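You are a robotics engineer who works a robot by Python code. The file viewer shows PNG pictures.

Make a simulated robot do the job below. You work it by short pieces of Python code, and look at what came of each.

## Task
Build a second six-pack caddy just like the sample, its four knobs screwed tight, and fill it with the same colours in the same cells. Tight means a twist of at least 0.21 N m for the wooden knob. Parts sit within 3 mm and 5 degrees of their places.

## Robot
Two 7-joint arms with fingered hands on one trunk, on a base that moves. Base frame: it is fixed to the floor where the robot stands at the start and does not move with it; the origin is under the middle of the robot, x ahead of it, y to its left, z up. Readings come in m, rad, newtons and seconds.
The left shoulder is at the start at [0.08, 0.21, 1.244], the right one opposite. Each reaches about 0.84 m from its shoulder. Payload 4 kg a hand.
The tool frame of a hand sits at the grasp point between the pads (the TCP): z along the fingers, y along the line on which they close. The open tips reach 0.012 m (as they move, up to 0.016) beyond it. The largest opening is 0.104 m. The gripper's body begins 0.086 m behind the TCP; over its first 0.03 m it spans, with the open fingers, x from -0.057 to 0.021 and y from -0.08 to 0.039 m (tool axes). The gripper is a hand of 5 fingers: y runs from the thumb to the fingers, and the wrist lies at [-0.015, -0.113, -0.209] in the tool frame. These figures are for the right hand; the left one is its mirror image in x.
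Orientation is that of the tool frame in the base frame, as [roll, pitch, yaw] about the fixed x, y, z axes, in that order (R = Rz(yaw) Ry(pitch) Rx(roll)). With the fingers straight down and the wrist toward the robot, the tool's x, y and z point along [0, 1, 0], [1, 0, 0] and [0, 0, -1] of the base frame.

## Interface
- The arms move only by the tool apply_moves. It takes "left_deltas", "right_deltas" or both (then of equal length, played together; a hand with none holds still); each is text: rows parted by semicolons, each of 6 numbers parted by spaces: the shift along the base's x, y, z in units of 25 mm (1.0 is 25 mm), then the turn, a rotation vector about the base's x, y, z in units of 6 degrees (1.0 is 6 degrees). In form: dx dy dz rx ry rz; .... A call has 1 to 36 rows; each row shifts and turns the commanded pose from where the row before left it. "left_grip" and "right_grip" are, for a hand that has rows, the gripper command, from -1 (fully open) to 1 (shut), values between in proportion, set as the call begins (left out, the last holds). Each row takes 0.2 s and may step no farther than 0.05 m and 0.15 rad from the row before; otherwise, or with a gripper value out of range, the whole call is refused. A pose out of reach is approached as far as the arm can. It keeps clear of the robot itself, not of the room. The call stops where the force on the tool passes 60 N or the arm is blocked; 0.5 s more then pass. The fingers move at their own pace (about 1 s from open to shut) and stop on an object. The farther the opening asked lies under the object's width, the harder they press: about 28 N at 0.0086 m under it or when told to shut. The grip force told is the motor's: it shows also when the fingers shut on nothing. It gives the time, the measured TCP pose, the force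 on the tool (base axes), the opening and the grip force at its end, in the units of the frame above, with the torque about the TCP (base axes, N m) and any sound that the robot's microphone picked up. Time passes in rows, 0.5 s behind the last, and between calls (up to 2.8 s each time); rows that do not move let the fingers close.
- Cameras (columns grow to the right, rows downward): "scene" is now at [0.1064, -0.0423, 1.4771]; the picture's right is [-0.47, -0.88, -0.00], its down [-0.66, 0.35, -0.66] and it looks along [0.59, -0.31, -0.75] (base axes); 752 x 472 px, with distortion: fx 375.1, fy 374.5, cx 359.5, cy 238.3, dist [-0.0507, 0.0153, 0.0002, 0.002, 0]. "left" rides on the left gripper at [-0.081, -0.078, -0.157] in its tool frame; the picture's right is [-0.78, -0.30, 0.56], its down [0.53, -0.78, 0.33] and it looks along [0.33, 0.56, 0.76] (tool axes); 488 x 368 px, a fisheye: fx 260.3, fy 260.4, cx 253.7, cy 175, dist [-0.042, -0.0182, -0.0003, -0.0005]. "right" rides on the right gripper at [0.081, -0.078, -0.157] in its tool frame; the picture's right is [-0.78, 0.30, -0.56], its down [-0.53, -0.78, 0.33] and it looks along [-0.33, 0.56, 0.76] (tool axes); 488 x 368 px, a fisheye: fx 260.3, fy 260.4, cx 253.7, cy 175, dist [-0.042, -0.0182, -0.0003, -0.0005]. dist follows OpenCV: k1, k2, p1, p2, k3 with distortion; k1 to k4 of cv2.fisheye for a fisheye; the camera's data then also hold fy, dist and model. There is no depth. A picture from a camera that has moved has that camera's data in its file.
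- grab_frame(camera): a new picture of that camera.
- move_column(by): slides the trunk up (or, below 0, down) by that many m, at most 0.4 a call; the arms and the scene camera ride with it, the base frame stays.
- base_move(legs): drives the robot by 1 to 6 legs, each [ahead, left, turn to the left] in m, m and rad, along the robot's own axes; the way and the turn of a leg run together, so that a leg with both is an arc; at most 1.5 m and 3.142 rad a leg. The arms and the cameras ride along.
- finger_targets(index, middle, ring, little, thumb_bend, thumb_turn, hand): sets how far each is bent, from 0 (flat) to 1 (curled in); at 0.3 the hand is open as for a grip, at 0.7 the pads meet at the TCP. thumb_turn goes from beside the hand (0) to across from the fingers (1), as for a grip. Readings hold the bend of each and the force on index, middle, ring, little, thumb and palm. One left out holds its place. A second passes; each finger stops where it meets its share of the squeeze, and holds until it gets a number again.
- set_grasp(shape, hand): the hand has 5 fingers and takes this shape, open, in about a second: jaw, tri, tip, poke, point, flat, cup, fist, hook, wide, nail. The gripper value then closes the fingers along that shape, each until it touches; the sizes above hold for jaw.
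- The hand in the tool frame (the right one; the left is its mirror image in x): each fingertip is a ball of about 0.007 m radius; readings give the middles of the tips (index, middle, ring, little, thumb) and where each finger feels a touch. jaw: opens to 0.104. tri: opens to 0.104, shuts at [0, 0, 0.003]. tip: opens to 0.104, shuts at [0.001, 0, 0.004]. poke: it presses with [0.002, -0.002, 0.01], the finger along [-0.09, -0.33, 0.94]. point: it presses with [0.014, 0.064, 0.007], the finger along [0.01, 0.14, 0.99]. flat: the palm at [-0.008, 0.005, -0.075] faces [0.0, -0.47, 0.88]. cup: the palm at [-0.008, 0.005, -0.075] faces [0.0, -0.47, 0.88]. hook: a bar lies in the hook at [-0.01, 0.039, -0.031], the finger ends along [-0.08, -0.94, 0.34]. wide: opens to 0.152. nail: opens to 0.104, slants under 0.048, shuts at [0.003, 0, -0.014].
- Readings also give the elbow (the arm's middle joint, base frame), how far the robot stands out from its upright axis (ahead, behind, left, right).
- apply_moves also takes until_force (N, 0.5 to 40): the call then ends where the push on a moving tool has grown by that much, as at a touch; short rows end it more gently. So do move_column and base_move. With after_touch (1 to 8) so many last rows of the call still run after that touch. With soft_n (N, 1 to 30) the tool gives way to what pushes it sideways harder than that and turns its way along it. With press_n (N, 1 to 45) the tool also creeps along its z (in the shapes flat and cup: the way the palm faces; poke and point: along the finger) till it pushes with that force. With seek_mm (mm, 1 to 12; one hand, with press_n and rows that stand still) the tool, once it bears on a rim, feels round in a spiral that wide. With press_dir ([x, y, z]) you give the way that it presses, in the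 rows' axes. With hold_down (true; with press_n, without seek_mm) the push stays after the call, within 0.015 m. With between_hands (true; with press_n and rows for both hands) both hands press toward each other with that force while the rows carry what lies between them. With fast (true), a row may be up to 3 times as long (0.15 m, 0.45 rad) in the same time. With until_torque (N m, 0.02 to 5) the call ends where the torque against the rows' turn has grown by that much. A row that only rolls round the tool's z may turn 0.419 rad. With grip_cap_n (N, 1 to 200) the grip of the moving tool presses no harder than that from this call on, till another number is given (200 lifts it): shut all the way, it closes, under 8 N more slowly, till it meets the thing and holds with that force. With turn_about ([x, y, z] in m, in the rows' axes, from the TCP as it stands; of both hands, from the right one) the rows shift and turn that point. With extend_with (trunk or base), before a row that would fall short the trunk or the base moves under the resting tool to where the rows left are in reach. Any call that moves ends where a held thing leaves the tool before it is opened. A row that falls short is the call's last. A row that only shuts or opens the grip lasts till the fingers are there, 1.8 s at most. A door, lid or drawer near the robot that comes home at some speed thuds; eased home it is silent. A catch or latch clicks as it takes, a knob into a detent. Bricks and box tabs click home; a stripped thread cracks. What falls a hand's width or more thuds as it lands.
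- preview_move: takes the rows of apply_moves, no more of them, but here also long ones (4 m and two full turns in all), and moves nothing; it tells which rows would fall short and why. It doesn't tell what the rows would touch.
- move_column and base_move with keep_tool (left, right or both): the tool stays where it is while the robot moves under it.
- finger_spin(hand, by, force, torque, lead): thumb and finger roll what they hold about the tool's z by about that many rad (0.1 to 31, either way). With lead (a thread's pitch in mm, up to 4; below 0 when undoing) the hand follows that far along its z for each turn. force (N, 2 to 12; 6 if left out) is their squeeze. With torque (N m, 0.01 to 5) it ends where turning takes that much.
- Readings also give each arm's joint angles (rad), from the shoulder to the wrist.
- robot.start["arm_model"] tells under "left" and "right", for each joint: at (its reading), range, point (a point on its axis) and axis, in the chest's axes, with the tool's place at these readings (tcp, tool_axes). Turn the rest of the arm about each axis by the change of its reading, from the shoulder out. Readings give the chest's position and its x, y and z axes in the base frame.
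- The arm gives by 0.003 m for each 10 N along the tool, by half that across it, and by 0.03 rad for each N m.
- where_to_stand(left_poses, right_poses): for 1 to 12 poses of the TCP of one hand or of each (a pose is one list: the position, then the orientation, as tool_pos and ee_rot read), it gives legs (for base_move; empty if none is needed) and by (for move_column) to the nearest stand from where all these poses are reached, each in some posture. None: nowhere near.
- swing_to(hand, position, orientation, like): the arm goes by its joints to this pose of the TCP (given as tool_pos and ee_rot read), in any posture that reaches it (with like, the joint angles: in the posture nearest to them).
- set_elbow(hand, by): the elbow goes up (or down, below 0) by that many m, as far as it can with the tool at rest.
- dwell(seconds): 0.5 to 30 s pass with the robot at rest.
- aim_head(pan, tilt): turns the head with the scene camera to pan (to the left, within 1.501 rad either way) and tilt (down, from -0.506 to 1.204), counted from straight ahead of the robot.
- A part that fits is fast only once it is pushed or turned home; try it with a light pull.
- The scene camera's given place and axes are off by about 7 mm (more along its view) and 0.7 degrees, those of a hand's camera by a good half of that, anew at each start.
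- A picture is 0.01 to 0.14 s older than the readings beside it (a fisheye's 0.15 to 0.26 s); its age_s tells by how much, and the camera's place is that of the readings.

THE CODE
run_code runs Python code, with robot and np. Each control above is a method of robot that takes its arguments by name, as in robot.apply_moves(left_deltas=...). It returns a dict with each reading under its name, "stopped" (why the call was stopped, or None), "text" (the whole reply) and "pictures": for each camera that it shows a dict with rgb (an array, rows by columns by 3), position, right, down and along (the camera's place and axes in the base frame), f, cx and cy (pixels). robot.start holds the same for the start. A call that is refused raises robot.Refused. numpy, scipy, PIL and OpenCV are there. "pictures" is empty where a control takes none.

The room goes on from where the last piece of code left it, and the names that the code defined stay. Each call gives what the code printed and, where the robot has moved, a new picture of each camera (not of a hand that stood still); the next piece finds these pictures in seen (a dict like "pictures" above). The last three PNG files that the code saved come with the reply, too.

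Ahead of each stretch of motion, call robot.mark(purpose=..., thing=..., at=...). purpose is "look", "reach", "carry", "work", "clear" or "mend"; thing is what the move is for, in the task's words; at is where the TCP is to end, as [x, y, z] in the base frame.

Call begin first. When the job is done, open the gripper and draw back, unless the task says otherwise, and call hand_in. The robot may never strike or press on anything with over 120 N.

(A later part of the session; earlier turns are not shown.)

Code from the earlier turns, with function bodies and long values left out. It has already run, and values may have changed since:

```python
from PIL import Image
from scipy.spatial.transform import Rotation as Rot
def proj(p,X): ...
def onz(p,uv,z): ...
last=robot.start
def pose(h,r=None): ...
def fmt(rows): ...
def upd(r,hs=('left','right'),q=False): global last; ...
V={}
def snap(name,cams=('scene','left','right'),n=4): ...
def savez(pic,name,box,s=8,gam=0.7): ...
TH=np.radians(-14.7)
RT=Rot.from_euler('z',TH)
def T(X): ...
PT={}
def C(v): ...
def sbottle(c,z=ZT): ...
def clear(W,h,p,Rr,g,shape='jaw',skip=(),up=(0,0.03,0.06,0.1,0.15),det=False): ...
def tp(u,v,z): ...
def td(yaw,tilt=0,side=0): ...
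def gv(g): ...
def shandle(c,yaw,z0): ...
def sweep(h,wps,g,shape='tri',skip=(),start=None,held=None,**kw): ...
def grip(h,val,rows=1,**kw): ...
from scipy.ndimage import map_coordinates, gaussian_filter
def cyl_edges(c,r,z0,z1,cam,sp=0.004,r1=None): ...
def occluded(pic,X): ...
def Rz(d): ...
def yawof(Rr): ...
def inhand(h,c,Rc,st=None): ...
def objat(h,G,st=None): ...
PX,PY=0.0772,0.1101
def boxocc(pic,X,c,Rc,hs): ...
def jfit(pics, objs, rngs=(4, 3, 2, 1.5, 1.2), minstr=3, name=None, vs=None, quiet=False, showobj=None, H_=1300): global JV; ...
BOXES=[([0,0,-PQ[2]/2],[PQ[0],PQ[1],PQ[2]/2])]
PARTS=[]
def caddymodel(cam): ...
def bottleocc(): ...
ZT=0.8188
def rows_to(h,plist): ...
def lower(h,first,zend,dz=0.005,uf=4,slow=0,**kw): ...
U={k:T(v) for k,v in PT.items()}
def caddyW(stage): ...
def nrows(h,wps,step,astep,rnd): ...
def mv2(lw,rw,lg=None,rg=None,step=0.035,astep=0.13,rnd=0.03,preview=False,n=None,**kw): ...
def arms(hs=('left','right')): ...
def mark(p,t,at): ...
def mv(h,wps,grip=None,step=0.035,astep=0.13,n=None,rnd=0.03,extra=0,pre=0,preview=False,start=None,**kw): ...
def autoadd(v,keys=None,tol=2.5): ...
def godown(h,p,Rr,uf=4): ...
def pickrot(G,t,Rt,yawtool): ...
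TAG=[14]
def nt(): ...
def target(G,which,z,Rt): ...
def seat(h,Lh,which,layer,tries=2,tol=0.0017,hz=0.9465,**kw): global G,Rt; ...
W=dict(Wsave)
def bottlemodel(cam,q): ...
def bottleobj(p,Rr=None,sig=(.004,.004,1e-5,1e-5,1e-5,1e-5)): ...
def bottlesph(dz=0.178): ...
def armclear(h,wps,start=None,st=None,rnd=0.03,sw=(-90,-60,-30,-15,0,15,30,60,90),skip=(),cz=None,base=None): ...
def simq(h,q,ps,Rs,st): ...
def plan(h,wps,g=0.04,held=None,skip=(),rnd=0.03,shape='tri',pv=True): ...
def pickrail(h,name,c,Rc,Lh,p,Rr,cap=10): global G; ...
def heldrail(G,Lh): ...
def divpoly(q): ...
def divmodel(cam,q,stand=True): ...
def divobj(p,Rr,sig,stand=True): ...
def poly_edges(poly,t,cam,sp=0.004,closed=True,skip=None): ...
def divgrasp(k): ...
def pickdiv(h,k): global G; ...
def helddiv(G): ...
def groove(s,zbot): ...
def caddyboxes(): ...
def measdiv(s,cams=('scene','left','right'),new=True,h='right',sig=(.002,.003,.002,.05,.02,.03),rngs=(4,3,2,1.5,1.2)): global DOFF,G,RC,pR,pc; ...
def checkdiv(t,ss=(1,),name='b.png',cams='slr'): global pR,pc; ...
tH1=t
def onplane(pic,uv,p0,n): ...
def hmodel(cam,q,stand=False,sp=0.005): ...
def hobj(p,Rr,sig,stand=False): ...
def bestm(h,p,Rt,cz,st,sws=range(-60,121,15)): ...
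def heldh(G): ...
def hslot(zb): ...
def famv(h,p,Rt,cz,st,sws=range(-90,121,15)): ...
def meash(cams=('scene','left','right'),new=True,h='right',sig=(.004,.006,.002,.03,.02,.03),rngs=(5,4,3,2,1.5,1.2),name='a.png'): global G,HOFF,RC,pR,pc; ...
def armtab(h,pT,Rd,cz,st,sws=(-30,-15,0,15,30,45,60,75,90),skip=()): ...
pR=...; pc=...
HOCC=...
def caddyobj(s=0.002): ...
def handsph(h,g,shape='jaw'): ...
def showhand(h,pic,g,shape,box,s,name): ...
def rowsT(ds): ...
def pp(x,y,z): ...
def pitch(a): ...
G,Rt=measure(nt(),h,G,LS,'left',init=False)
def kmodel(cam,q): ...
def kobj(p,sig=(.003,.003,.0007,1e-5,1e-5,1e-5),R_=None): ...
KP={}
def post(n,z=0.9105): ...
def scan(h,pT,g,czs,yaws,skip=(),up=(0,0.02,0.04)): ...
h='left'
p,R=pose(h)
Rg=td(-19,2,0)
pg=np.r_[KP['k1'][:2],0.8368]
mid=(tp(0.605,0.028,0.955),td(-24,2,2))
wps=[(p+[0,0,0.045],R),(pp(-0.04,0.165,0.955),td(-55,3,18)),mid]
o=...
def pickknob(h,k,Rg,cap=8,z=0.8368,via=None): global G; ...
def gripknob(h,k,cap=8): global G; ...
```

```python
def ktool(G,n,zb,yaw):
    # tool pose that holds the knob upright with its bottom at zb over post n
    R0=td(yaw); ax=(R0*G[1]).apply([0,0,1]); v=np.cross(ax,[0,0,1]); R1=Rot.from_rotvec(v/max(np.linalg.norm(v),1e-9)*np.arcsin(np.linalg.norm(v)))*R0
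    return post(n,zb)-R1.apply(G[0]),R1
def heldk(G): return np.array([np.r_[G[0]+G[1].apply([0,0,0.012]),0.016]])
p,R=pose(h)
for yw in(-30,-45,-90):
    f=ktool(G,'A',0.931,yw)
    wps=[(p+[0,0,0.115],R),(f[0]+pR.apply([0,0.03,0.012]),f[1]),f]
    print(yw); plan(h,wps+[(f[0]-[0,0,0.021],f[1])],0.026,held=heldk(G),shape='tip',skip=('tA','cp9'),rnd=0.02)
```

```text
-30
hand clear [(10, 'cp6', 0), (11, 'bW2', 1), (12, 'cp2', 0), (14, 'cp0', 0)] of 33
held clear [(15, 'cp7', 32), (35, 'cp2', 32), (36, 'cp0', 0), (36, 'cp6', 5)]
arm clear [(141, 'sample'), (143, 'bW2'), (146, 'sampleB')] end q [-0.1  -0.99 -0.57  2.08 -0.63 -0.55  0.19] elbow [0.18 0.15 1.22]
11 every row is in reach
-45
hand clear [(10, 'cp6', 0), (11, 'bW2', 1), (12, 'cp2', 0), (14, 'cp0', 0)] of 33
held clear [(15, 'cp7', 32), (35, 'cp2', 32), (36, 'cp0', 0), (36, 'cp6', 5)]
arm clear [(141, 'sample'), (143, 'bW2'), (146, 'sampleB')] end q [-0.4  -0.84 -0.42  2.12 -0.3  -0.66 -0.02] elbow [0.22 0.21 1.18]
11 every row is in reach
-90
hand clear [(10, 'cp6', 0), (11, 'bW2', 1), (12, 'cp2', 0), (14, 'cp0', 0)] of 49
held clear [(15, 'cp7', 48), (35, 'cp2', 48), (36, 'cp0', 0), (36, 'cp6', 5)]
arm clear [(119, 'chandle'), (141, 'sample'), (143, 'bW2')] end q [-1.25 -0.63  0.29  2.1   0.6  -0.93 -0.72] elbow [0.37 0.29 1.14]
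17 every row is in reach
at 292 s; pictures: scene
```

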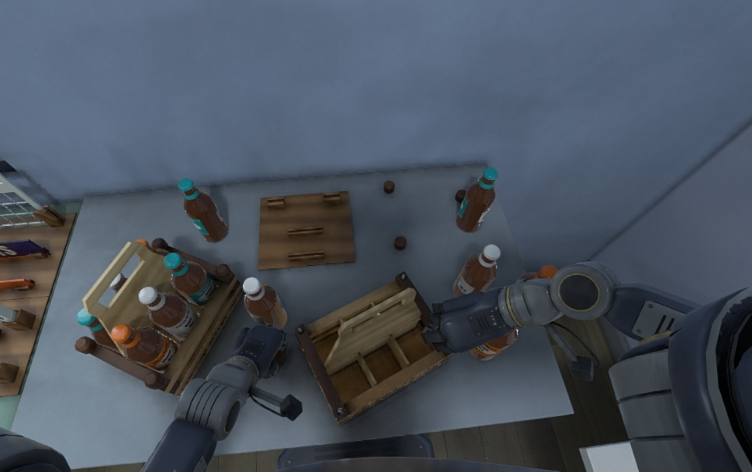

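```python
f=ktool(G,'A',0.931,-42)
wps=[(p+[0,0,0.115],R),(f[0]+pR.apply([0,0.03,0.012]),f[1]),f]
mark('carry','knob',ktool(G,'A',0.922,-42)[0])
mv(h,wps,rnd=0.02,step=0.025)
STUD=0.9238
def studmodel(cam,n):
    sx,sy={'A':(-1,1),'B':(1,1),'C':(1,-1),'D':(-1,-1)}[n]; c_=[sx*PX,sy*PY]
    return cyl_edges(c_,0.0037,0.081,0.091,cam,0.0015)
def measknob(h,n,cams=('scene','left','right'),new=True,sig=(.002,.002,.002,.05,.05,1e-5),name='a.png',rngs=(3,2,1.5,1.2),setG=True,at=None):
    global G,pc,pR,KO,KC
    t=nt() if new else str(TAG[0])
    if new: snap(t,cams,4)
    a,Ra=at or objat(h,G)
    o=jfit([C(t+c[0]) for c in cams],[kobj(a,sig,Ra),caddyobj(0.0015)]+bottleocc(),name=name,showobj=[0],rngs=rngs,minstr=2,H_=1300); (a,Ra),(pc,pR)=o[:2]
    if setG: G=inhand(h,a,Ra)
    KC=(a,Ra); KO=a-post(n,a[2]); ax=Ra.apply([0,0,1])
    print('knob off (base xy, mm)',(KO[:2]*1e3).round(1),'bottom z %.4f'%a[2],'tilt',np.degrees(ax[:2]).round(1),'G',inhand(h,a,Ra)[0].round(4),'plate',pc,round(yawof(pR),2))
    return t
t=measknob(h,'A')
def crop(t,c,X,r,s,gam=0.55):
    pic=C(t+c); uv=proj(pic,X).round().astype(int); savez(pic,'tmp.png',(uv[0]-r,uv[1]-r,uv[0]+r,uv[1]+r),s,gam); return np.array(Image.open('tmp.png'))
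def crops(t,X,cs='lr',r=30,s=9,name='b.png'):
    Image.fromarray(np.hstack([crop(t,c,X,r,s) for c in cs])).save(name)
crops(t,post('A',0.93),'lr')
```

```text
t 296.0 stopped: None
  left pos [ 0.4761 -0.2138  0.9497] rot [ 3.106 -0.003  0.581] F [-0.4, -0.2, 0.0] T [-0.01, -0.02, 0.01] gap 0.0231 gf 7.9 ff [6.7, 0.1, 0.0, 0.0, 6.6, 0.0]
 obj 0 dx [-0.9 -1.1 -1.1 -0.8 -0.3  0. ] sd [0.7 0.7 0.4 1.6 1.6 0. ] [('l', 41, 0.44), ('r', 39, 0.22)]
 obj 1 dx [0.2 0.5 0.  0.  0.  0. ] sd [0.6 0.6 0.  0.  0.  0.1] [('s', 704, 0.34), ('l', 634, 0.33), ('r', 769, 0.32)]
knob off (base xy, mm) [-0.1 -1.2] bottom z 0.9319 tilt [-0.1  0.8] G [0.0006 0.0004 0.0178] plate [ 0.569  -0.3115  0.8306] 7.93
at 296 s; pictures: scene, left, a.png, tmp.png, b.png
```

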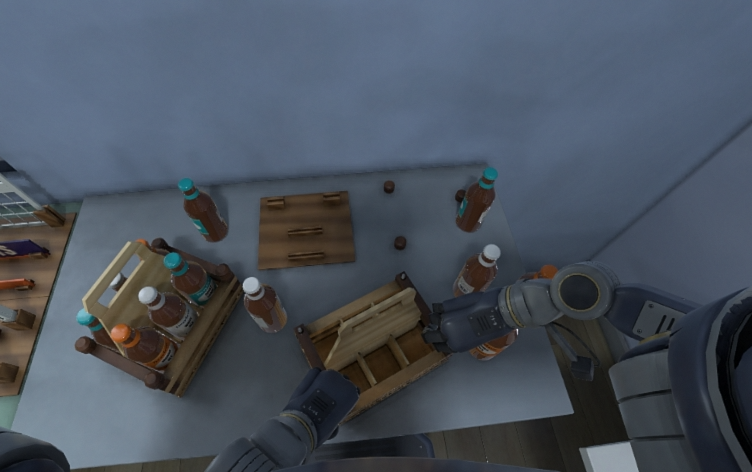

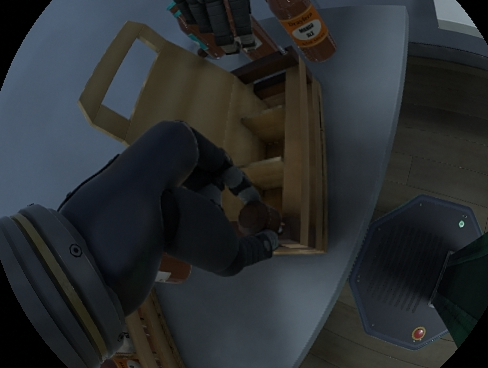

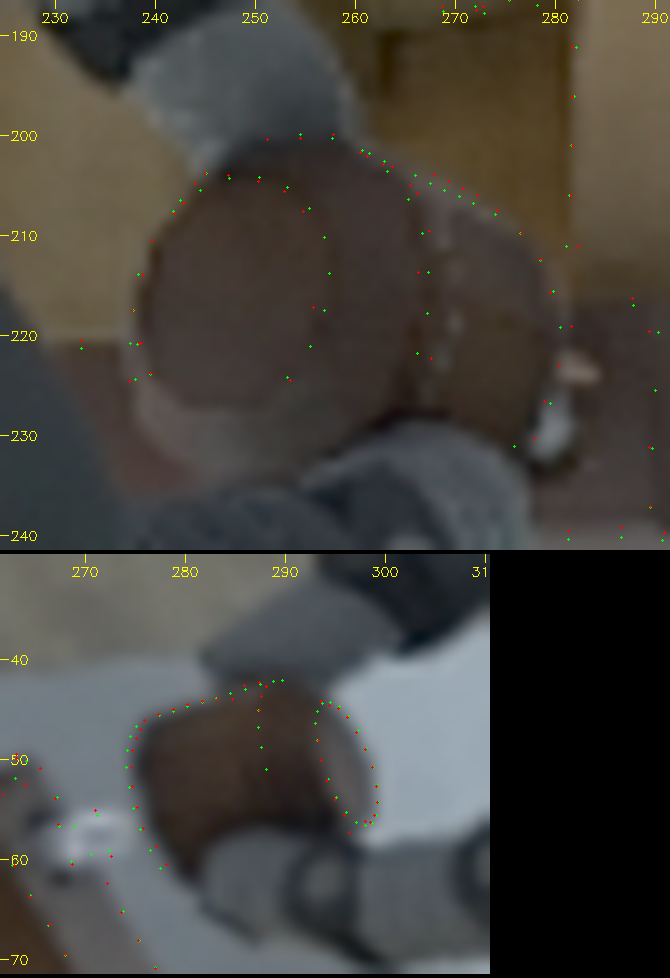

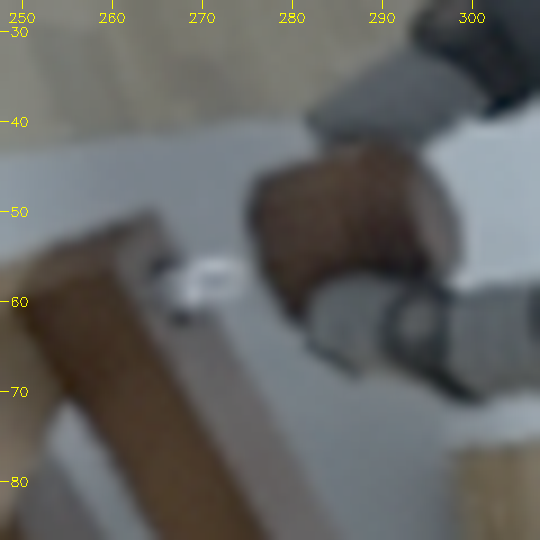

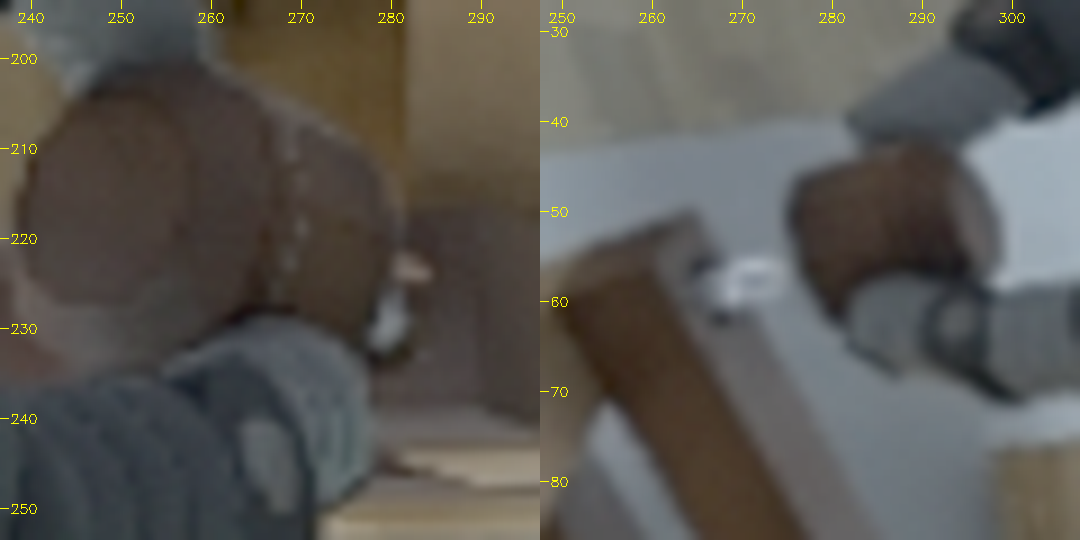

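```python
p,R=pose(h); f=(p+np.r_[-KO[:2],-0.002],R)
lower(h,f,p[2]-0.019,dz=0.0015,uf=2.5); print('knob bottom by hand',objat(h,G)[0])
t=measknob(h,'A'); crops(t,post('A',0.93),'lr')
```

```text
t 299.5 stopped: stopped in row 13 (left hand): the force on the tool changed by as much as was asked; the commanded pose now lies on the row's line, as far along as the tool got
  left pos [ 0.4767 -0.2138  0.9292] rot [ 3.106 -0.004  0.579] F [0.3, -0.9, 0.6] T [-0.04, -0.03, -0.04] gap 0.0254 gf 5.2 ff [4.0, 0.0, 0.1, 0.0, 4.2, 0.1]
knob bottom by hand [ 0.4778 -0.2143  0.9114]
 obj 0 dx [-0.4  0.6  2.  -0.4  0.5 -0. ] sd [0.7 0.7 0.4 1.6 1.6 0. ] [('l', 43, 0.36), ('r', 34, 0.09)]
 obj 1 dx [ 0.   0.2  0.   0.   0.  -0.2] sd [0.6 0.6 0.  0.  0.  0.1] [('s', 705, 0.33), ('l', 599, 0.38), ('r', 752, 0.33)]
knob off (base xy, mm) [ 0.1 -0.9] bottom z 0.9134 tilt [0.4 0.9] G [ 0.001  -0.0002  0.0158] plate [ 0.5689 -0.3113  0.8306] 7.74
at 300 s; pictures: scene, left, a.png, tmp.png, b.png
```

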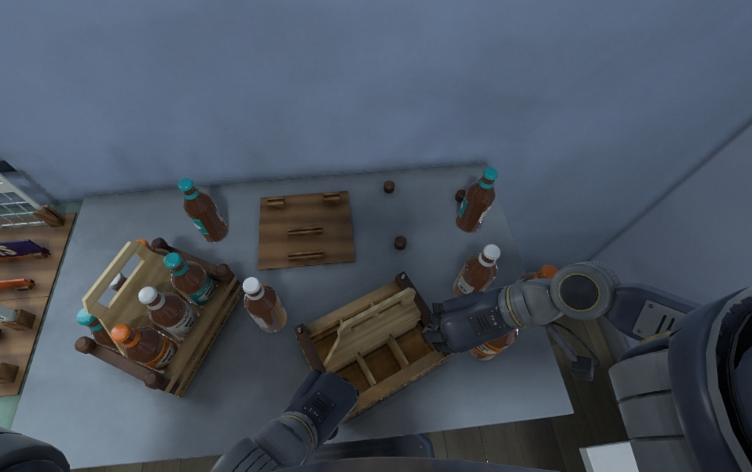

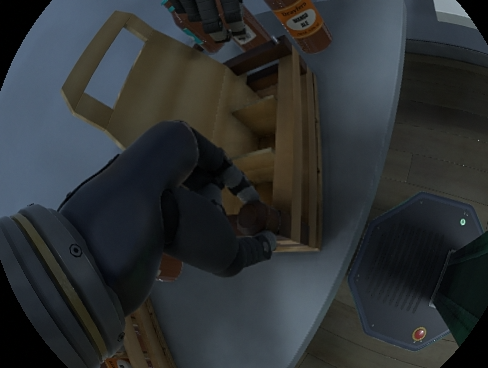

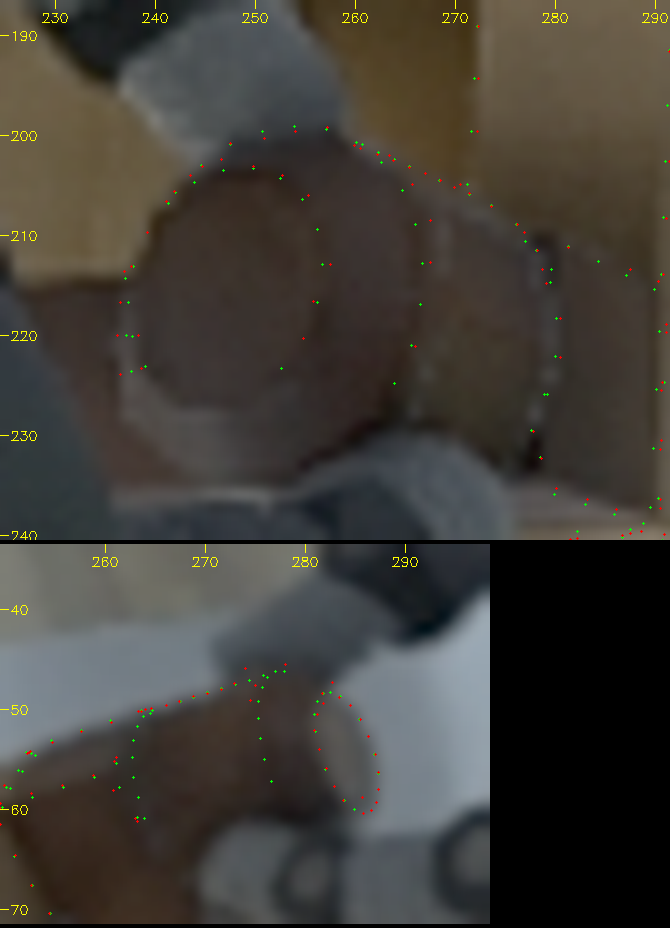

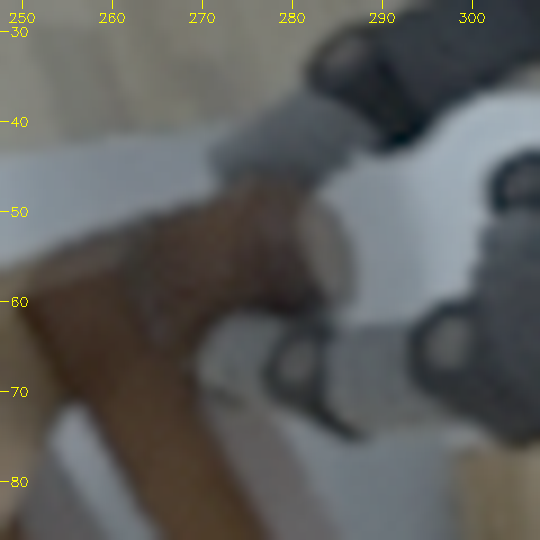

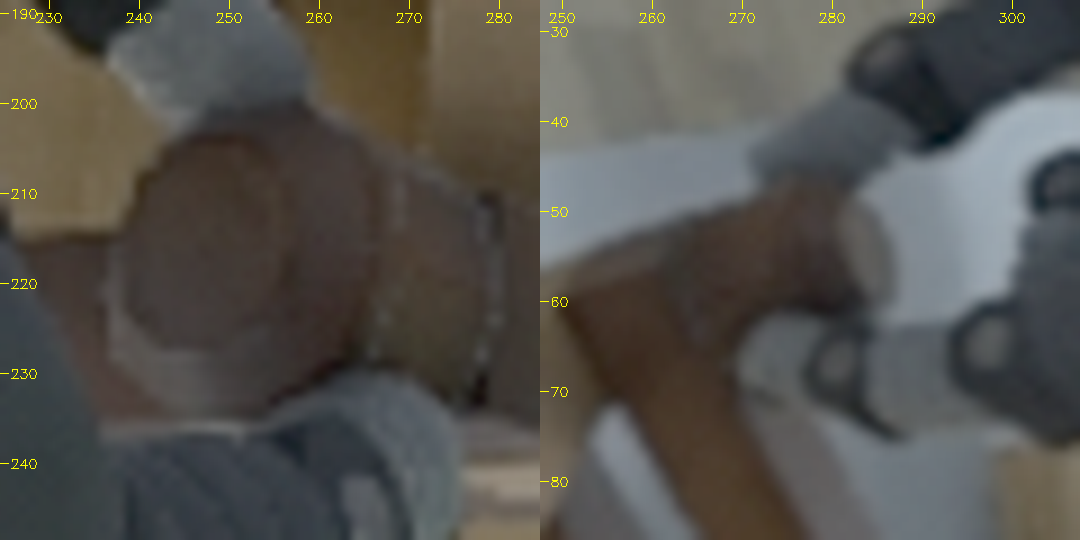

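```python
mark('work','knob',pose(h)[0]-[0,0,0.003])
r=upd(robot.finger_spin(hand=h,by=14,force=7,torque=0.28,lead=1.0),(h,))
print(r['text'])
print([k for k in r if not k.startswith(('left','right'))])
KC0=KC; t=measknob(h,'A',setG=False,at=(post('A',0.912),Rot.identity())); crops(t,post('A',0.93),'lr')
```

```text
t 327.8 stopped: None
  left pos [ 0.4766 -0.2123  0.928 ] rot [ 3.105 -0.002  0.577] F [-0.2, 0.8, 0.4] T [0.02, -0.04, -0.03] gap 0.0305 gf 0.0 ff [0.0, 0.0, 0.0, 0.0, 0.0, 0.0]
t: 327.8
left_tool_pos: [0.4766, -0.2123, 0.928]
left_ee_rot: [3.105, -0.002, 0.577]
left_ft_force: [-0.2, 0.8, 0.4]
left_torque: [0.02, -0.04, -0.03]
left_finger_gap: 0.0305
left_grip_force: 0.0
left_shape: tip
left_bend: [0.58, 0.95, 0.96, 0.97, 0.6, 1.0]
left_finger forces: [0.0, 0.0, 0.0, 0.0, 0.0, 0.0]
left_fingertips: [[-0.0058, 0.0218, 0.0044], [0.0078, -0.0038, -0.0503], [0.0244, -0.0059, -0.057], [0.0363, -0.0082, -0.0632], [0.0047, -0.0222, 0.0026]]
left_joint angles: [-0.354, -0.878, -0.447, 2.129, -0.367, -0.637, 0.019]
left_elbow: [0.2573, 0.1439, 1.1871]
right_tool_pos: [0.5324, -0.4295, 0.9643]
right_ee_rot: [-3.085, 0.424, -3.006]
right_ft_force: [0.4, -0.5, 0.2]
right_torque: [0.02, 0.0, 0.02]
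right_finger_gap: 0.0293
right_grip_force: 0.1
right_shape: tri
right_bend: [0.58, 0.59, 0.95, 0.96, 0.59, 1.0]
right_finger forces: [0.1, 0.0, 0.0, 0.0, 0.0, 0.0]
right_fingertips: [[0.0083, 0.0219, 0.0037], [-0.0087, 0.0226, 0.0036], [-0.0252, -0.0068, -0.0548], [-0.037, -0.0082, -0.0613], [-0.0002, -0.0235, 0.0028]]
right_joint angles: [1.677, 1.218, -2.347, 2.073, 1.541, -0.7, -1.843]
right_elbow: [0.2266, -0.6726, 1.2808]
trunk travel left (down, up): [-0.743, 0.097]
robot x, y, heading: [0.316, -0.1883, -0.259]
stands out: [0.293, 0.27, 0.372, 0.569]
chest position: [0.3199, -0.1881, 1.368]
chest axes: [[0.9662, -0.2579, -0.0003], [0.2579, 0.9662, 0.0008], [0.0001, -0.0008, 1.0]]
head pan, tilt: [-0.099, 1.049]
fingers rolled: 14.032
strokes: 14
['stopped', 'text', 't', 'trunk travel left (down, up)', 'robot x, y, heading', 'stands out', 'chest position', 'chest axes', 'head pan, tilt', 'fingers rolled', 'strokes', 'pictures']
 obj 0 dx [-0.4  1.   0.2 -0.9 -0.7  0. ] sd [0.9 1.  0.8 2.3 1.6 0. ] [('l', 21, 0.66), ('r', 16, 0.47)]
 obj 1 dx [-0.2 -1.3  0.  -0.  -0.  -0.2] sd [0.6 0.6 0.  0.  0.  0.1] [('s', 374, 0.62), ('l', 258, 0.55), ('r', 385, 0.55)]
knob off (base xy, mm) [-0.7  2. ] bottom z 0.9122 tilt [-0.7  0.9] G [ 0.0008 -0.0008  0.0157] plate [ 0.569  -0.3126  0.8306] 7.56
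at 328 s; pictures: scene, left, a.png, tmp.png, b.png
```

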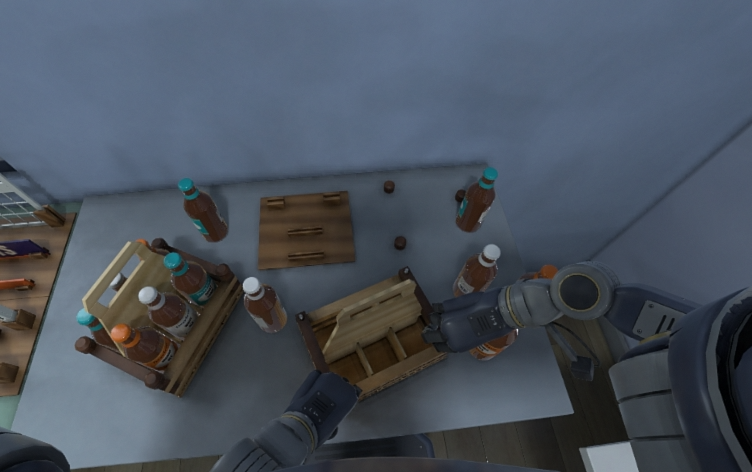

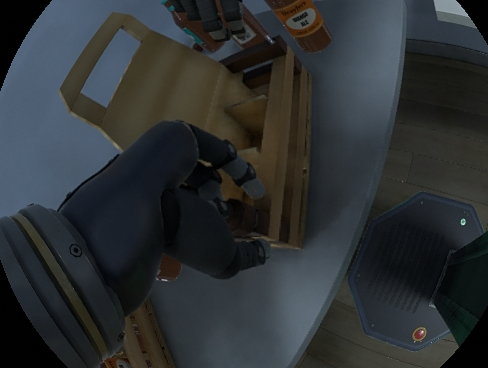

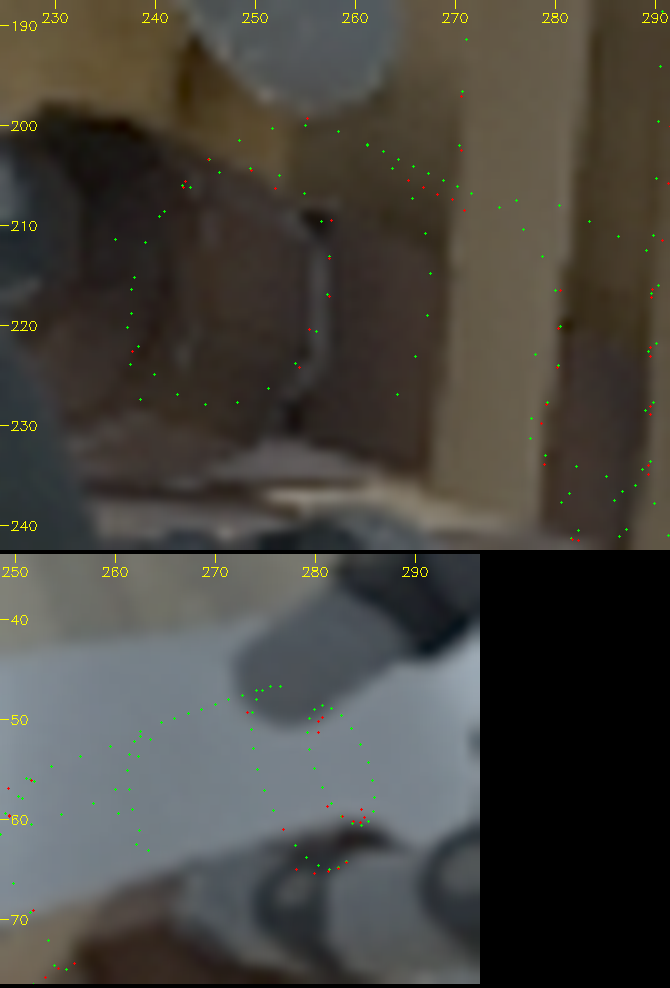

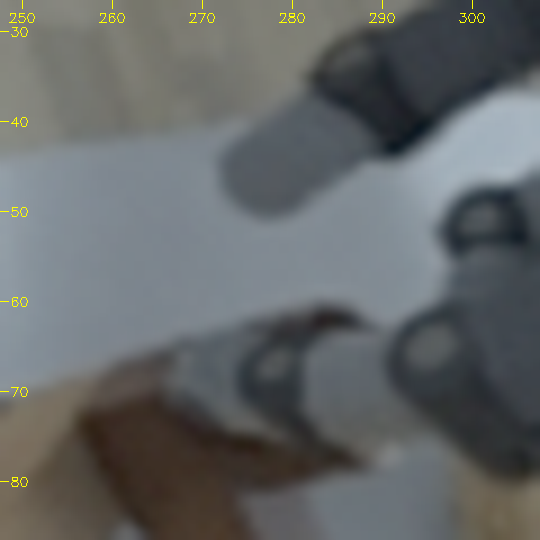

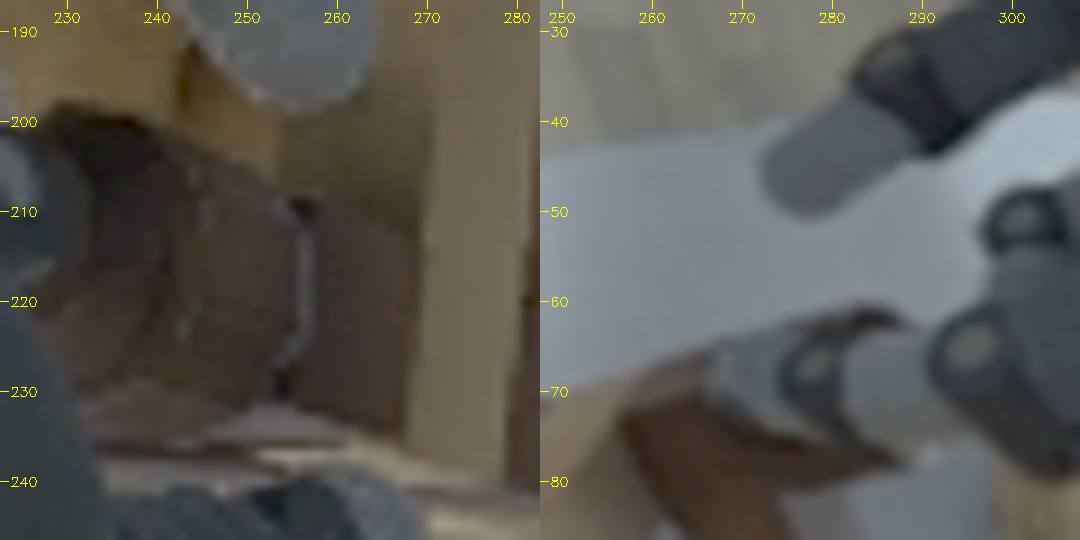

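```python
def refit(t,cams='slr',rng=0.03,name='a.png',show=True):
    # coarse search on the plate pose by edge strength, then the fine fit
    global pc,pR
    pics=[C(t+c) for c in cams]; pre=[]
    for pic in pics:
        g=gaussian_filter(pic['rgb'].astype(float),(0.8,0.8,0)); gy,gx=np.gradient(g,axis=(0,1)); P,Tn=caddymodel(pR.inv().apply(pic['position']-pc)); X=pc+pR.apply(P)
        ok=~occluded(pic,X)
        for bc,bh in BOXES+PARTS+HOCC: ok&=~boxocc(pic,X,pc+pR.apply(bc),pR,np.array(bh)-0.0008)
        pre.append((pic,gx,gy,P[ok][::2],Tn[ok][::2]))
    def score(x):
        p_=pc+[x[0],x[1],0]; R_=Rz(x[2])*pR; s=0
        for pic,gx,gy,P,Tn in pre:
            X=p_+R_.apply(P); uv=proj(pic,X); tt=proj(pic,X+R_.apply(Tn)*1e-3)-uv; tt/=np.linalg.norm(tt,axis=1,keepdims=True)+1e-12
            i=np.clip(uv[:,1].round().astype(int),0,gx.shape[0]-1); j=np.clip(uv[:,0].round().astype(int),0,gx.shape[1]-1)
            s+=np.minimum(np.linalg.norm(-gx[i,j]*tt[:,1:2]+gy[i,j]*tt[:,0:1],axis=1),12).sum()
        return s
    cand=[(score((x,y,a)),x,y,a) for x in np.arange(-rng,rng+1e-6,0.003) for y in np.arange(-rng,rng+1e-6,0.003) for a in np.arange(-rng*200,rng*200+.1,1.5)]
    s,x,y,a=max(cand); print('coarse',round(x,4),round(y,4),a)
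    pc=pc+[x,y,0]; pR=Rz(a)*pR
    o=jfit(pics,[caddyobj(0.003)]+bottleocc(),name=name,rngs=(3,2,1.5,1.2)); pc,pR=o[0]; updW(); print('plate',pc,T(pc),round(yawof(pR),2))
def updW():
    caddyboxes(); W['chandle']=shandle(T(pc),np.radians(yawof(pR))-TH,pc[2]+0.001)
pc_old,pR_old=pc.copy(),pR
refit(t)
p,R=pose(h); print('post A in tool',R.inv().apply(post('A',0.912)-p))
```

```text
coarse 0.015 -0.003 -3.0
 obj 0 dx [-0.1 -0.8  0.   0.   0.  -0.4] sd [0.6 0.6 0.  0.  0.  0.1] [('s', 641, 0.3), ('l', 504, 0.33), ('r', 720, 0.28)]
plate [ 0.5839 -0.3165  0.8306] [ 0.6451 -0.1579  0.8306] 4.13
post A in tool [0.0188 0.0116 0.0165]
at 328 s; pictures: a.png
```

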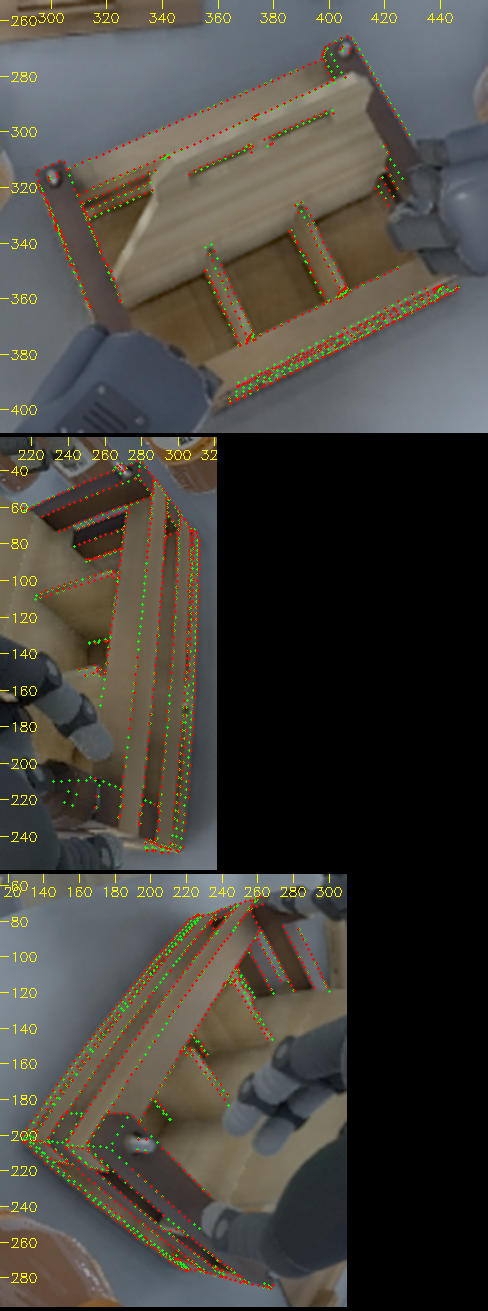

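```python
def handdist(pa,Ra,ga,sa,pb,Rb,gb,sb):
    A_=handsph('left',ga,sa); B_=handsph('right',gb,sb); XA=pa+Ra.apply(A_[:,:3]); XB=pb+Rb.apply(B_[:,:3])
    return round(float((np.linalg.norm(XA[:,None]-XB[None],axis=2)-A_[:,3][:,None]-B_[:,3][None]).min()*1000))
pr_,Rr_=pose('right'); print('open here',clear(W,'right',T(pr_),RT.inv()*Rr_,0.104,'tip',det=True,up=(0,)))
yp=yawof(pR)-np.degrees(TH)
for y in(-0.03,-0.045,-0.06):
    for yw,sd in((yp+90,0),(yp+90,-10),(yp+75,-5),(yp+60,0)):
        q=pp(-PX,y,0.902); Rq=td(yw,0,sd)
        print(y,round(yw),sd,clear(W,'right',T(q),RT.inv()*Rq,0.0,'tip',skip=('cp7',),det=True,up=(0,0.02))[:3],[handdist(post('A',0.928),td(a),0.04,'tip',q,Rq,0,'tip') for a in(-15,-42,-70)])
q=pp(-PX,-0.05,0.902); Rq=td(yp+85,0,-8)
wps=[(pp(-0.08,-0.07,0.955),Rq),(q+[0,0,0.006],Rq)]
plan('right',wps,0.02,shape='tip',skip=('cp7',))
```

```text
open here [(21, 'bO2'), (24, 'chandle'), (54, 'cp5'), (57, 'cp7')]
-0.03 109 0 [(4, 'cp5'), (16, 'chandle'), (35, 'cp4')] [57, 44, 36]
-0.03 109 -10 [(4, 'cp5'), (28, 'chandle'), (35, 'cp4')] [58, 45, 37]
-0.03 94 -5 [(6, 'cp5'), (17, 'chandle'), (31, 'cp4')] [58, 40, 33]
-0.03 79 0 [(8, 'cp5'), (9, 'chandle'), (31, 'cp4')] [55, 38, 37]
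-0.045 109 0 [(10, 'cp5'), (16, 'chandle'), (25, 'tD')] [72, 57, 50]
-0.045 109 -10 [(9, 'cp5'), (26, 'tD'), (27, 'cp8')] [73, 59, 51]
-0.045 94 -5 [(8, 'cp5'), (17, 'chandle'), (28, 'tD')] [72, 54, 48]
-0.045 79 0 [(4, 'cp5'), (9, 'chandle'), (30, 'cp8')] [69, 53, 51]
-0.06 109 0 [(12, 'tD'), (13, 'cp5'), (15, 'cp8')] [87, 71, 65]
-0.06 109 -10 [(13, 'cp5'), (13, 'tD'), (14, 'cp8')] [88, 74, 66]
-0.06 94 -5 [(8, 'cp5'), (15, 'tD'), (16, 'cp8')] [85, 67, 63]
-0.06 79 0 [(5, 'cp5'), (9, 'chandle'), (17, 'cp8')] [83, 67, 66]
hand clear [(10, 'cp5', 14), (20, 'cp8', 13), (20, 'tD', 10), (23, 'chandle', 2)] of 15
arm clear [(71, 'bO2'), (100, 'chandle'), (122, 'bW1')] end q [ 1.47  1.04 -2.44  1.95  1.31 -0.71 -1.33] elbow [ 0.45 -0.58  1.23]
5 every row is in reach
at 328 s; pictures: scene
```

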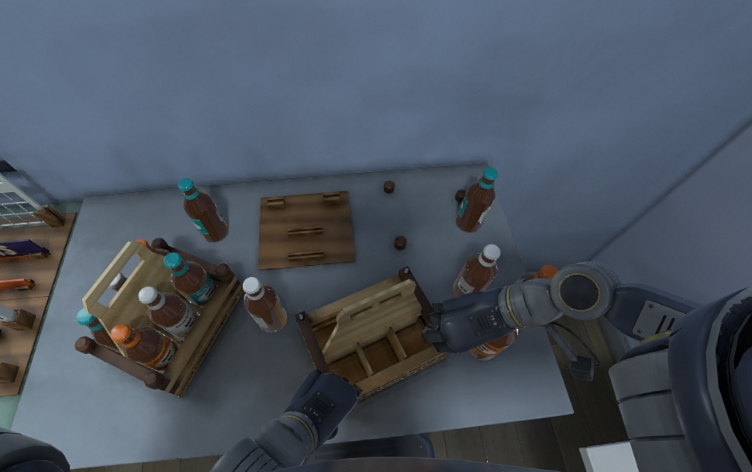

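```python
q=pp(-PX-0.0005,-0.015,0.902); Rq=td(yp+90,0,-7)
print(clear(W,'right',T(q),RT.inv()*Rq,0.006,'tip',skip=('cp7',),det=True,up=(0,0.02))[:3],handdist(*pose('left'),0.03,'tip',q,Rq,0.006,'tip'),[handdist(post('A',0.928),td(a),0.04,'tip',q,Rq,0,'tip') for a in(-15,-42,-70)])
wps=[(pp(-0.079,-0.035,0.95),Rq),(q+[0,0,0.008],Rq)]
if plan('right',wps,0.04,shape='tip',skip=('cp7',),rnd=0.02):
    mark('reach','caddy',q)
    upd(robot.set_grasp(shape='tip',hand='right'),('right',))
    mv('right',wps,grip=gv(0.006),step=0.018,rnd=0.02)
    print(np.round(last['right_fingertips'],4)[[0,4]])
    mark('work','caddy',q)
    r=upd(robot.apply_moves(right_deltas=fmt([np.zeros(6)]*8),press_n=18,press_dir=[0,0,-1],hold_down=True),('right',)); print(r['right_touch'],[(k,r[k]) for k in r if not k.startswith(('left','right')) and k not in('text','pictures')])
```

```text
[(6, 'cp5'), (22, 'cp4'), (26, 'chandle')] 28 [43, 30, 23]
hand clear [(10, 'cp5', 13), (20, 'cp4', 13), (23, 'chandle', 1), (26, 'tD', 5)] of 14
arm clear [(70, 'chandle'), (84, 'bO2'), (132, 'bW1')] end q [ 1.37  0.97 -2.42  1.96  1.22 -0.76 -1.23] elbow [ 0.47 -0.56  1.21]
5 every row is in reach
t 328.7 stopped: None
  right pos [ 0.5325 -0.4295  0.9643] rot [-3.085  0.424 -3.006] F [-0.4, -0.3, 0.5] T [-0.05, -0.02, -0.02] gap 0.0972 gf 0.1 ff [0.0, 0.1, 0.0, 0.0, 0.0, 0.0]
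t 330.9 stopped: None
  right pos [ 0.5073 -0.3366  0.9116] rot [-3.14   0.121 -3.065] F [0.1, 0.0, 0.6] T [0.01, 0.02, 0.01] gap 0.0077 gf 0.1 ff [0.1, 0.1, 0.0, 0.0, 0.0, 0.0]
[[ 0.0019  0.0048  0.0023]
 [-0.0008 -0.0075  0.0018]]
t 333.0 stopped: None
  right pos [ 0.5055 -0.3346  0.9041] rot [ 3.141  0.127 -3.072] F [-1.1, -2.7, 18.6] T [-0.2, 0.03, -0.04] gap 0.005 gf 0.1 ff [3.7, 0.0, 0.1, 0.1, 14.5, 0.1]
[[0.0043, 0.0091, 0.0126], None, None, None, [0.0026, -0.0136, 0.0122]] [('stopped', None), ('t', 333.0), ('trunk travel left (down, up)', [-0.743, 0.097]), ('robot x, y, heading', [0.316, -0.1883, -0.259]), ('stands out', [0.299, 0.27, 0.372, 0.533]), ('chest position', [0.3197, -0.1878, 1.3678]), ('chest axes', [[0.9662, -0.2578, 0.0004], [0.2578, 0.9662, 0.0004], [-0.0005, -0.0003, 1.0]]), ('head pan, tilt', [-0.099, 1.049])]
at 333 s; pictures: scene, right
```

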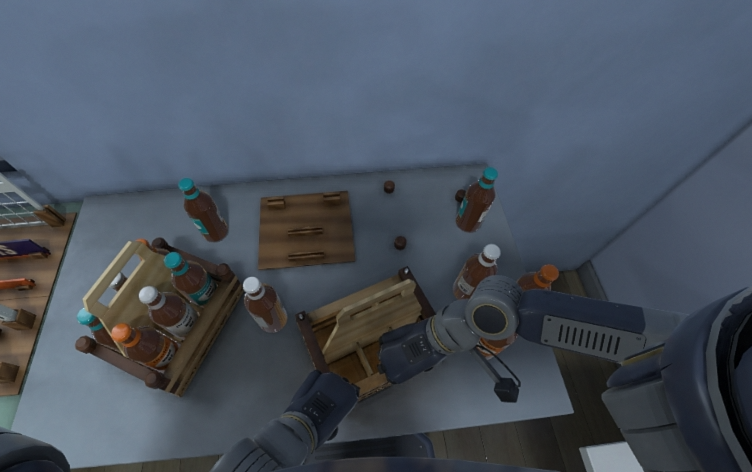

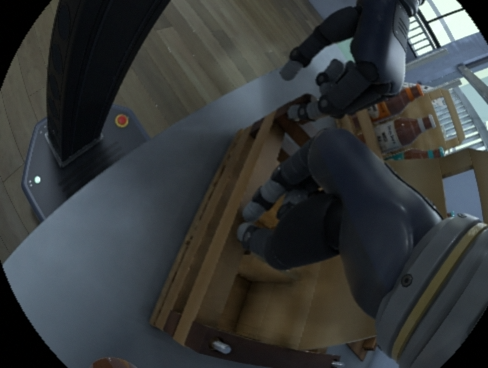

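```python
t=nt(); snap(t,n=3)
o=jfit([C(t+c) for c in 'slr'],[caddyobj(0.002)]+bottleocc()); pc,pR=o[0]; updW(); print(pc,yawof(pR))
h='left'; p,R=pose(h); Rk=td(-42)
mark('mend','knob',post('A',0.9275))
mv(h,[(post('A',0.9275),Rk)],n=4,pre=2,grip=gv(0.04))
print(np.round(last['left_fingertips'],4)[[0,4]],np.round(last['right_ft_force'],1))
t=measknob(h,'A',setG=False,at=(post('A',0.912),Rot.identity()),sig=(.001,.001,.002,.02,.02,1e-5))
```

```text
obj 0 dx [-0.   1.1  0.  -0.   0.  -0. ] sd [0.6 0.6 0.  0.  0.  0.1] [('s', 388, 0.31), ('l', 388, 0.37), ('r', 489, 0.42)]
[ 0.5838 -0.3154  0.8306] 4.092544060286878
t 335.6 stopped: None
  left pos [ 0.5005 -0.2132  0.9269] rot [ 3.142 -0.004  0.583] F [0.1, 0.1, 0.1] T [0.0, -0.01, -0.02] gap 0.0389 gf 0.0 ff [0.0, 0.1, 0.1, 0.0, 0.0, 0.1]
[[ 0.      0.027   0.0041]
 [ 0.0006 -0.0279  0.0033]] [ 0.1 -0.6 19.8]
 obj 0 dx [-0.2 -0.   1.4 -0.2  0.1  0. ] sd [0.6 0.6 0.5 0.9 0.9 0. ] [('s', 2, 0.26), ('l', 43, 0.42), ('r', 51, 0.22)]
 obj 1 dx [-0.4 -0.1  0.  -0.  -0.  -0.3] sd [0.5 0.5 0.  0.  0.  0.1] [('s', 436, 0.32), ('l', 448, 0.39), ('r', 522, 0.43)]
knob off (base xy, mm) [-0.3 -0.3] bottom z 0.9134 tilt [0.1 0.2] G [-0.0003 -0.0027  0.0135] plate [ 0.5834 -0.3155  0.8306] 3.8
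at 336 s; pictures: scene, left, a.png
```

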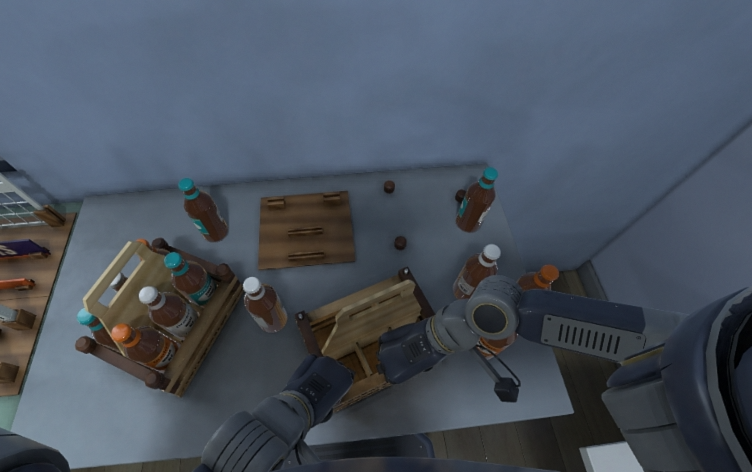

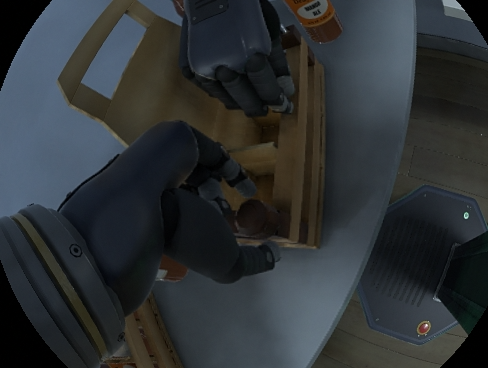

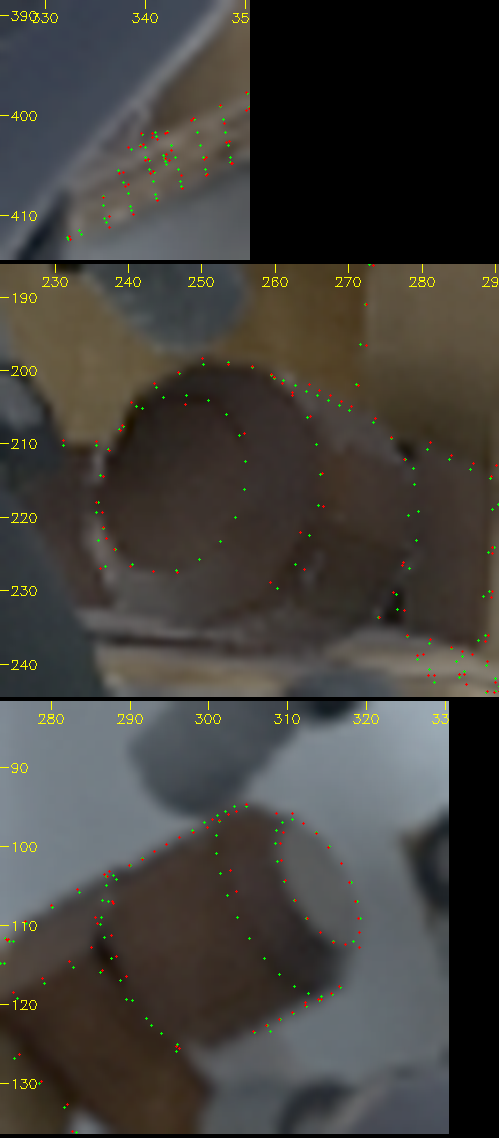

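```python
ps=C(t+'s')
out=[]
for uv in [(83,345),(151,381),(222,271)]:
    X=onz(ps,np.array(uv,float),0.93); X[2]=0.911
    pics=[C(k) for k in (t+'s','61s','58l','57l','63l','60l',tH1+'r','59r','62r','48r') if k in V]
    pics=[p_ for p_ in pics if (lambda q:10<q[0]<p_['rgb'].shape[1]-10 and 10<q[1]<p_['rgb'].shape[0]-10)(proj(p_,X)) and not occluded(p_,X[None]+[0,0,0.012])[0]]
    o=jfit(pics,[kobj(X,(.004,.004,.003,1e-5,1e-5,1e-5))],minstr=2,rngs=(4,3,2,1.5,1.2),name='k%d.png'%len(out),H_=1000); print(T(o[0][0]).round(4)); out.append(np.array(Image.open('k%d.png'%len(out)))[:1100])
Image.fromarray(np.hstack([np.pad(a,((0,1100-a.shape[0]),(0,4),(0,0))) for a in out])).save('a.png')
import os
for f_ in ('k0.png','k1.png','k2.png'): os.remove(f_)
```

```text
obj 0 dx [ 2.4 -0.2  2.8 -0.   0.  -0. ] sd [1.4 1.2 1.5 0.  0.  0. ] [('s', 74, 0.12), ('s', 74, 0.1), ('l', 70, 0.21), ('l', 69, 0.24), ('r', 56, 0.25), ('r', 50, 0.38)]
[0.6655 0.3569 0.9138]
 obj 0 dx [ 1.5 -2.2  2.6 -0.  -0.  -0. ] sd [1.  0.8 1.4 0.  0.  0. ] [('s', 75, 0.21), ('l', 70, 0.31), ('l', 45, 0.68), ('l', 71, 0.22), ('r', 58, 0.38), ('r', 58, 0.33)]
[0.5922 0.2227 0.9136]
 obj 0 dx [ 2.5 -0.9  1.7  0.   0.  -0. ] sd [1.2 0.9 1.2 0.  0.  0. ] [('s', 72, 0.2), ('s', 72, 0.16), ('r', 67, 0.39), ('r', 64, 0.32), ('r', 41, 0.51), ('r', 49, 0.3)]
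[0.7861 0.1177 0.9127]
at 336 s; pictures: a.png
```

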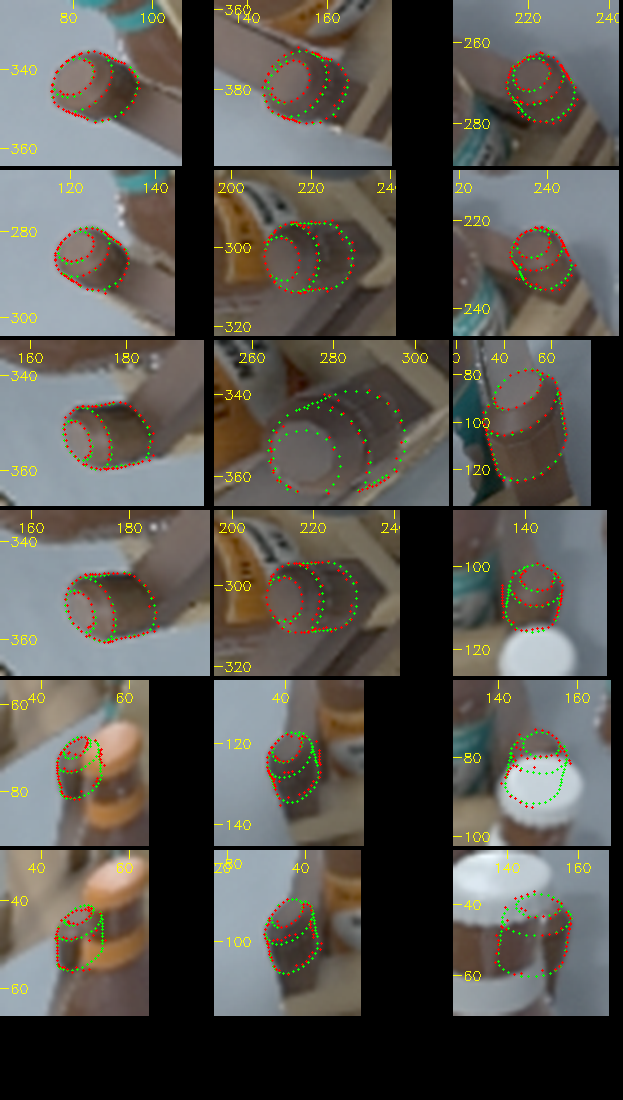

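```python
p,R=pose(h)
tgt=p+R.apply([-0.0003,-0.0022,0])+[0,0,0.001]
mv(h,[(tgt,R)],n=2,extra=4,grip=1.0,grip_cap_n=8); print(last['left_touch'],np.round(last['left_fingertips'],4)[[0,4]].tolist(),np.round(last['right_ft_force'],1))
```

```text
t 337.4 stopped: None
  left pos [ 0.4988 -0.2091  0.9266] rot [ 3.14  -0.004  0.585] F [1.1, 0.5, 0.2] T [-0.01, -0.02, 0.02] gap 0.021 gf 7.7 ff [7.4, 0.0, 0.0, 0.0, 6.9, 0.1]
[[-0.0016, 0.013, 0.004], None, None, None, [-0.0013, -0.0135, 0.0034]] [[0.0002, 0.0177, 0.0041], [-0.0006, -0.0189, 0.0031]] [-0.1  0.9 17.1]
at 337 s; pictures: scene, right, left
```

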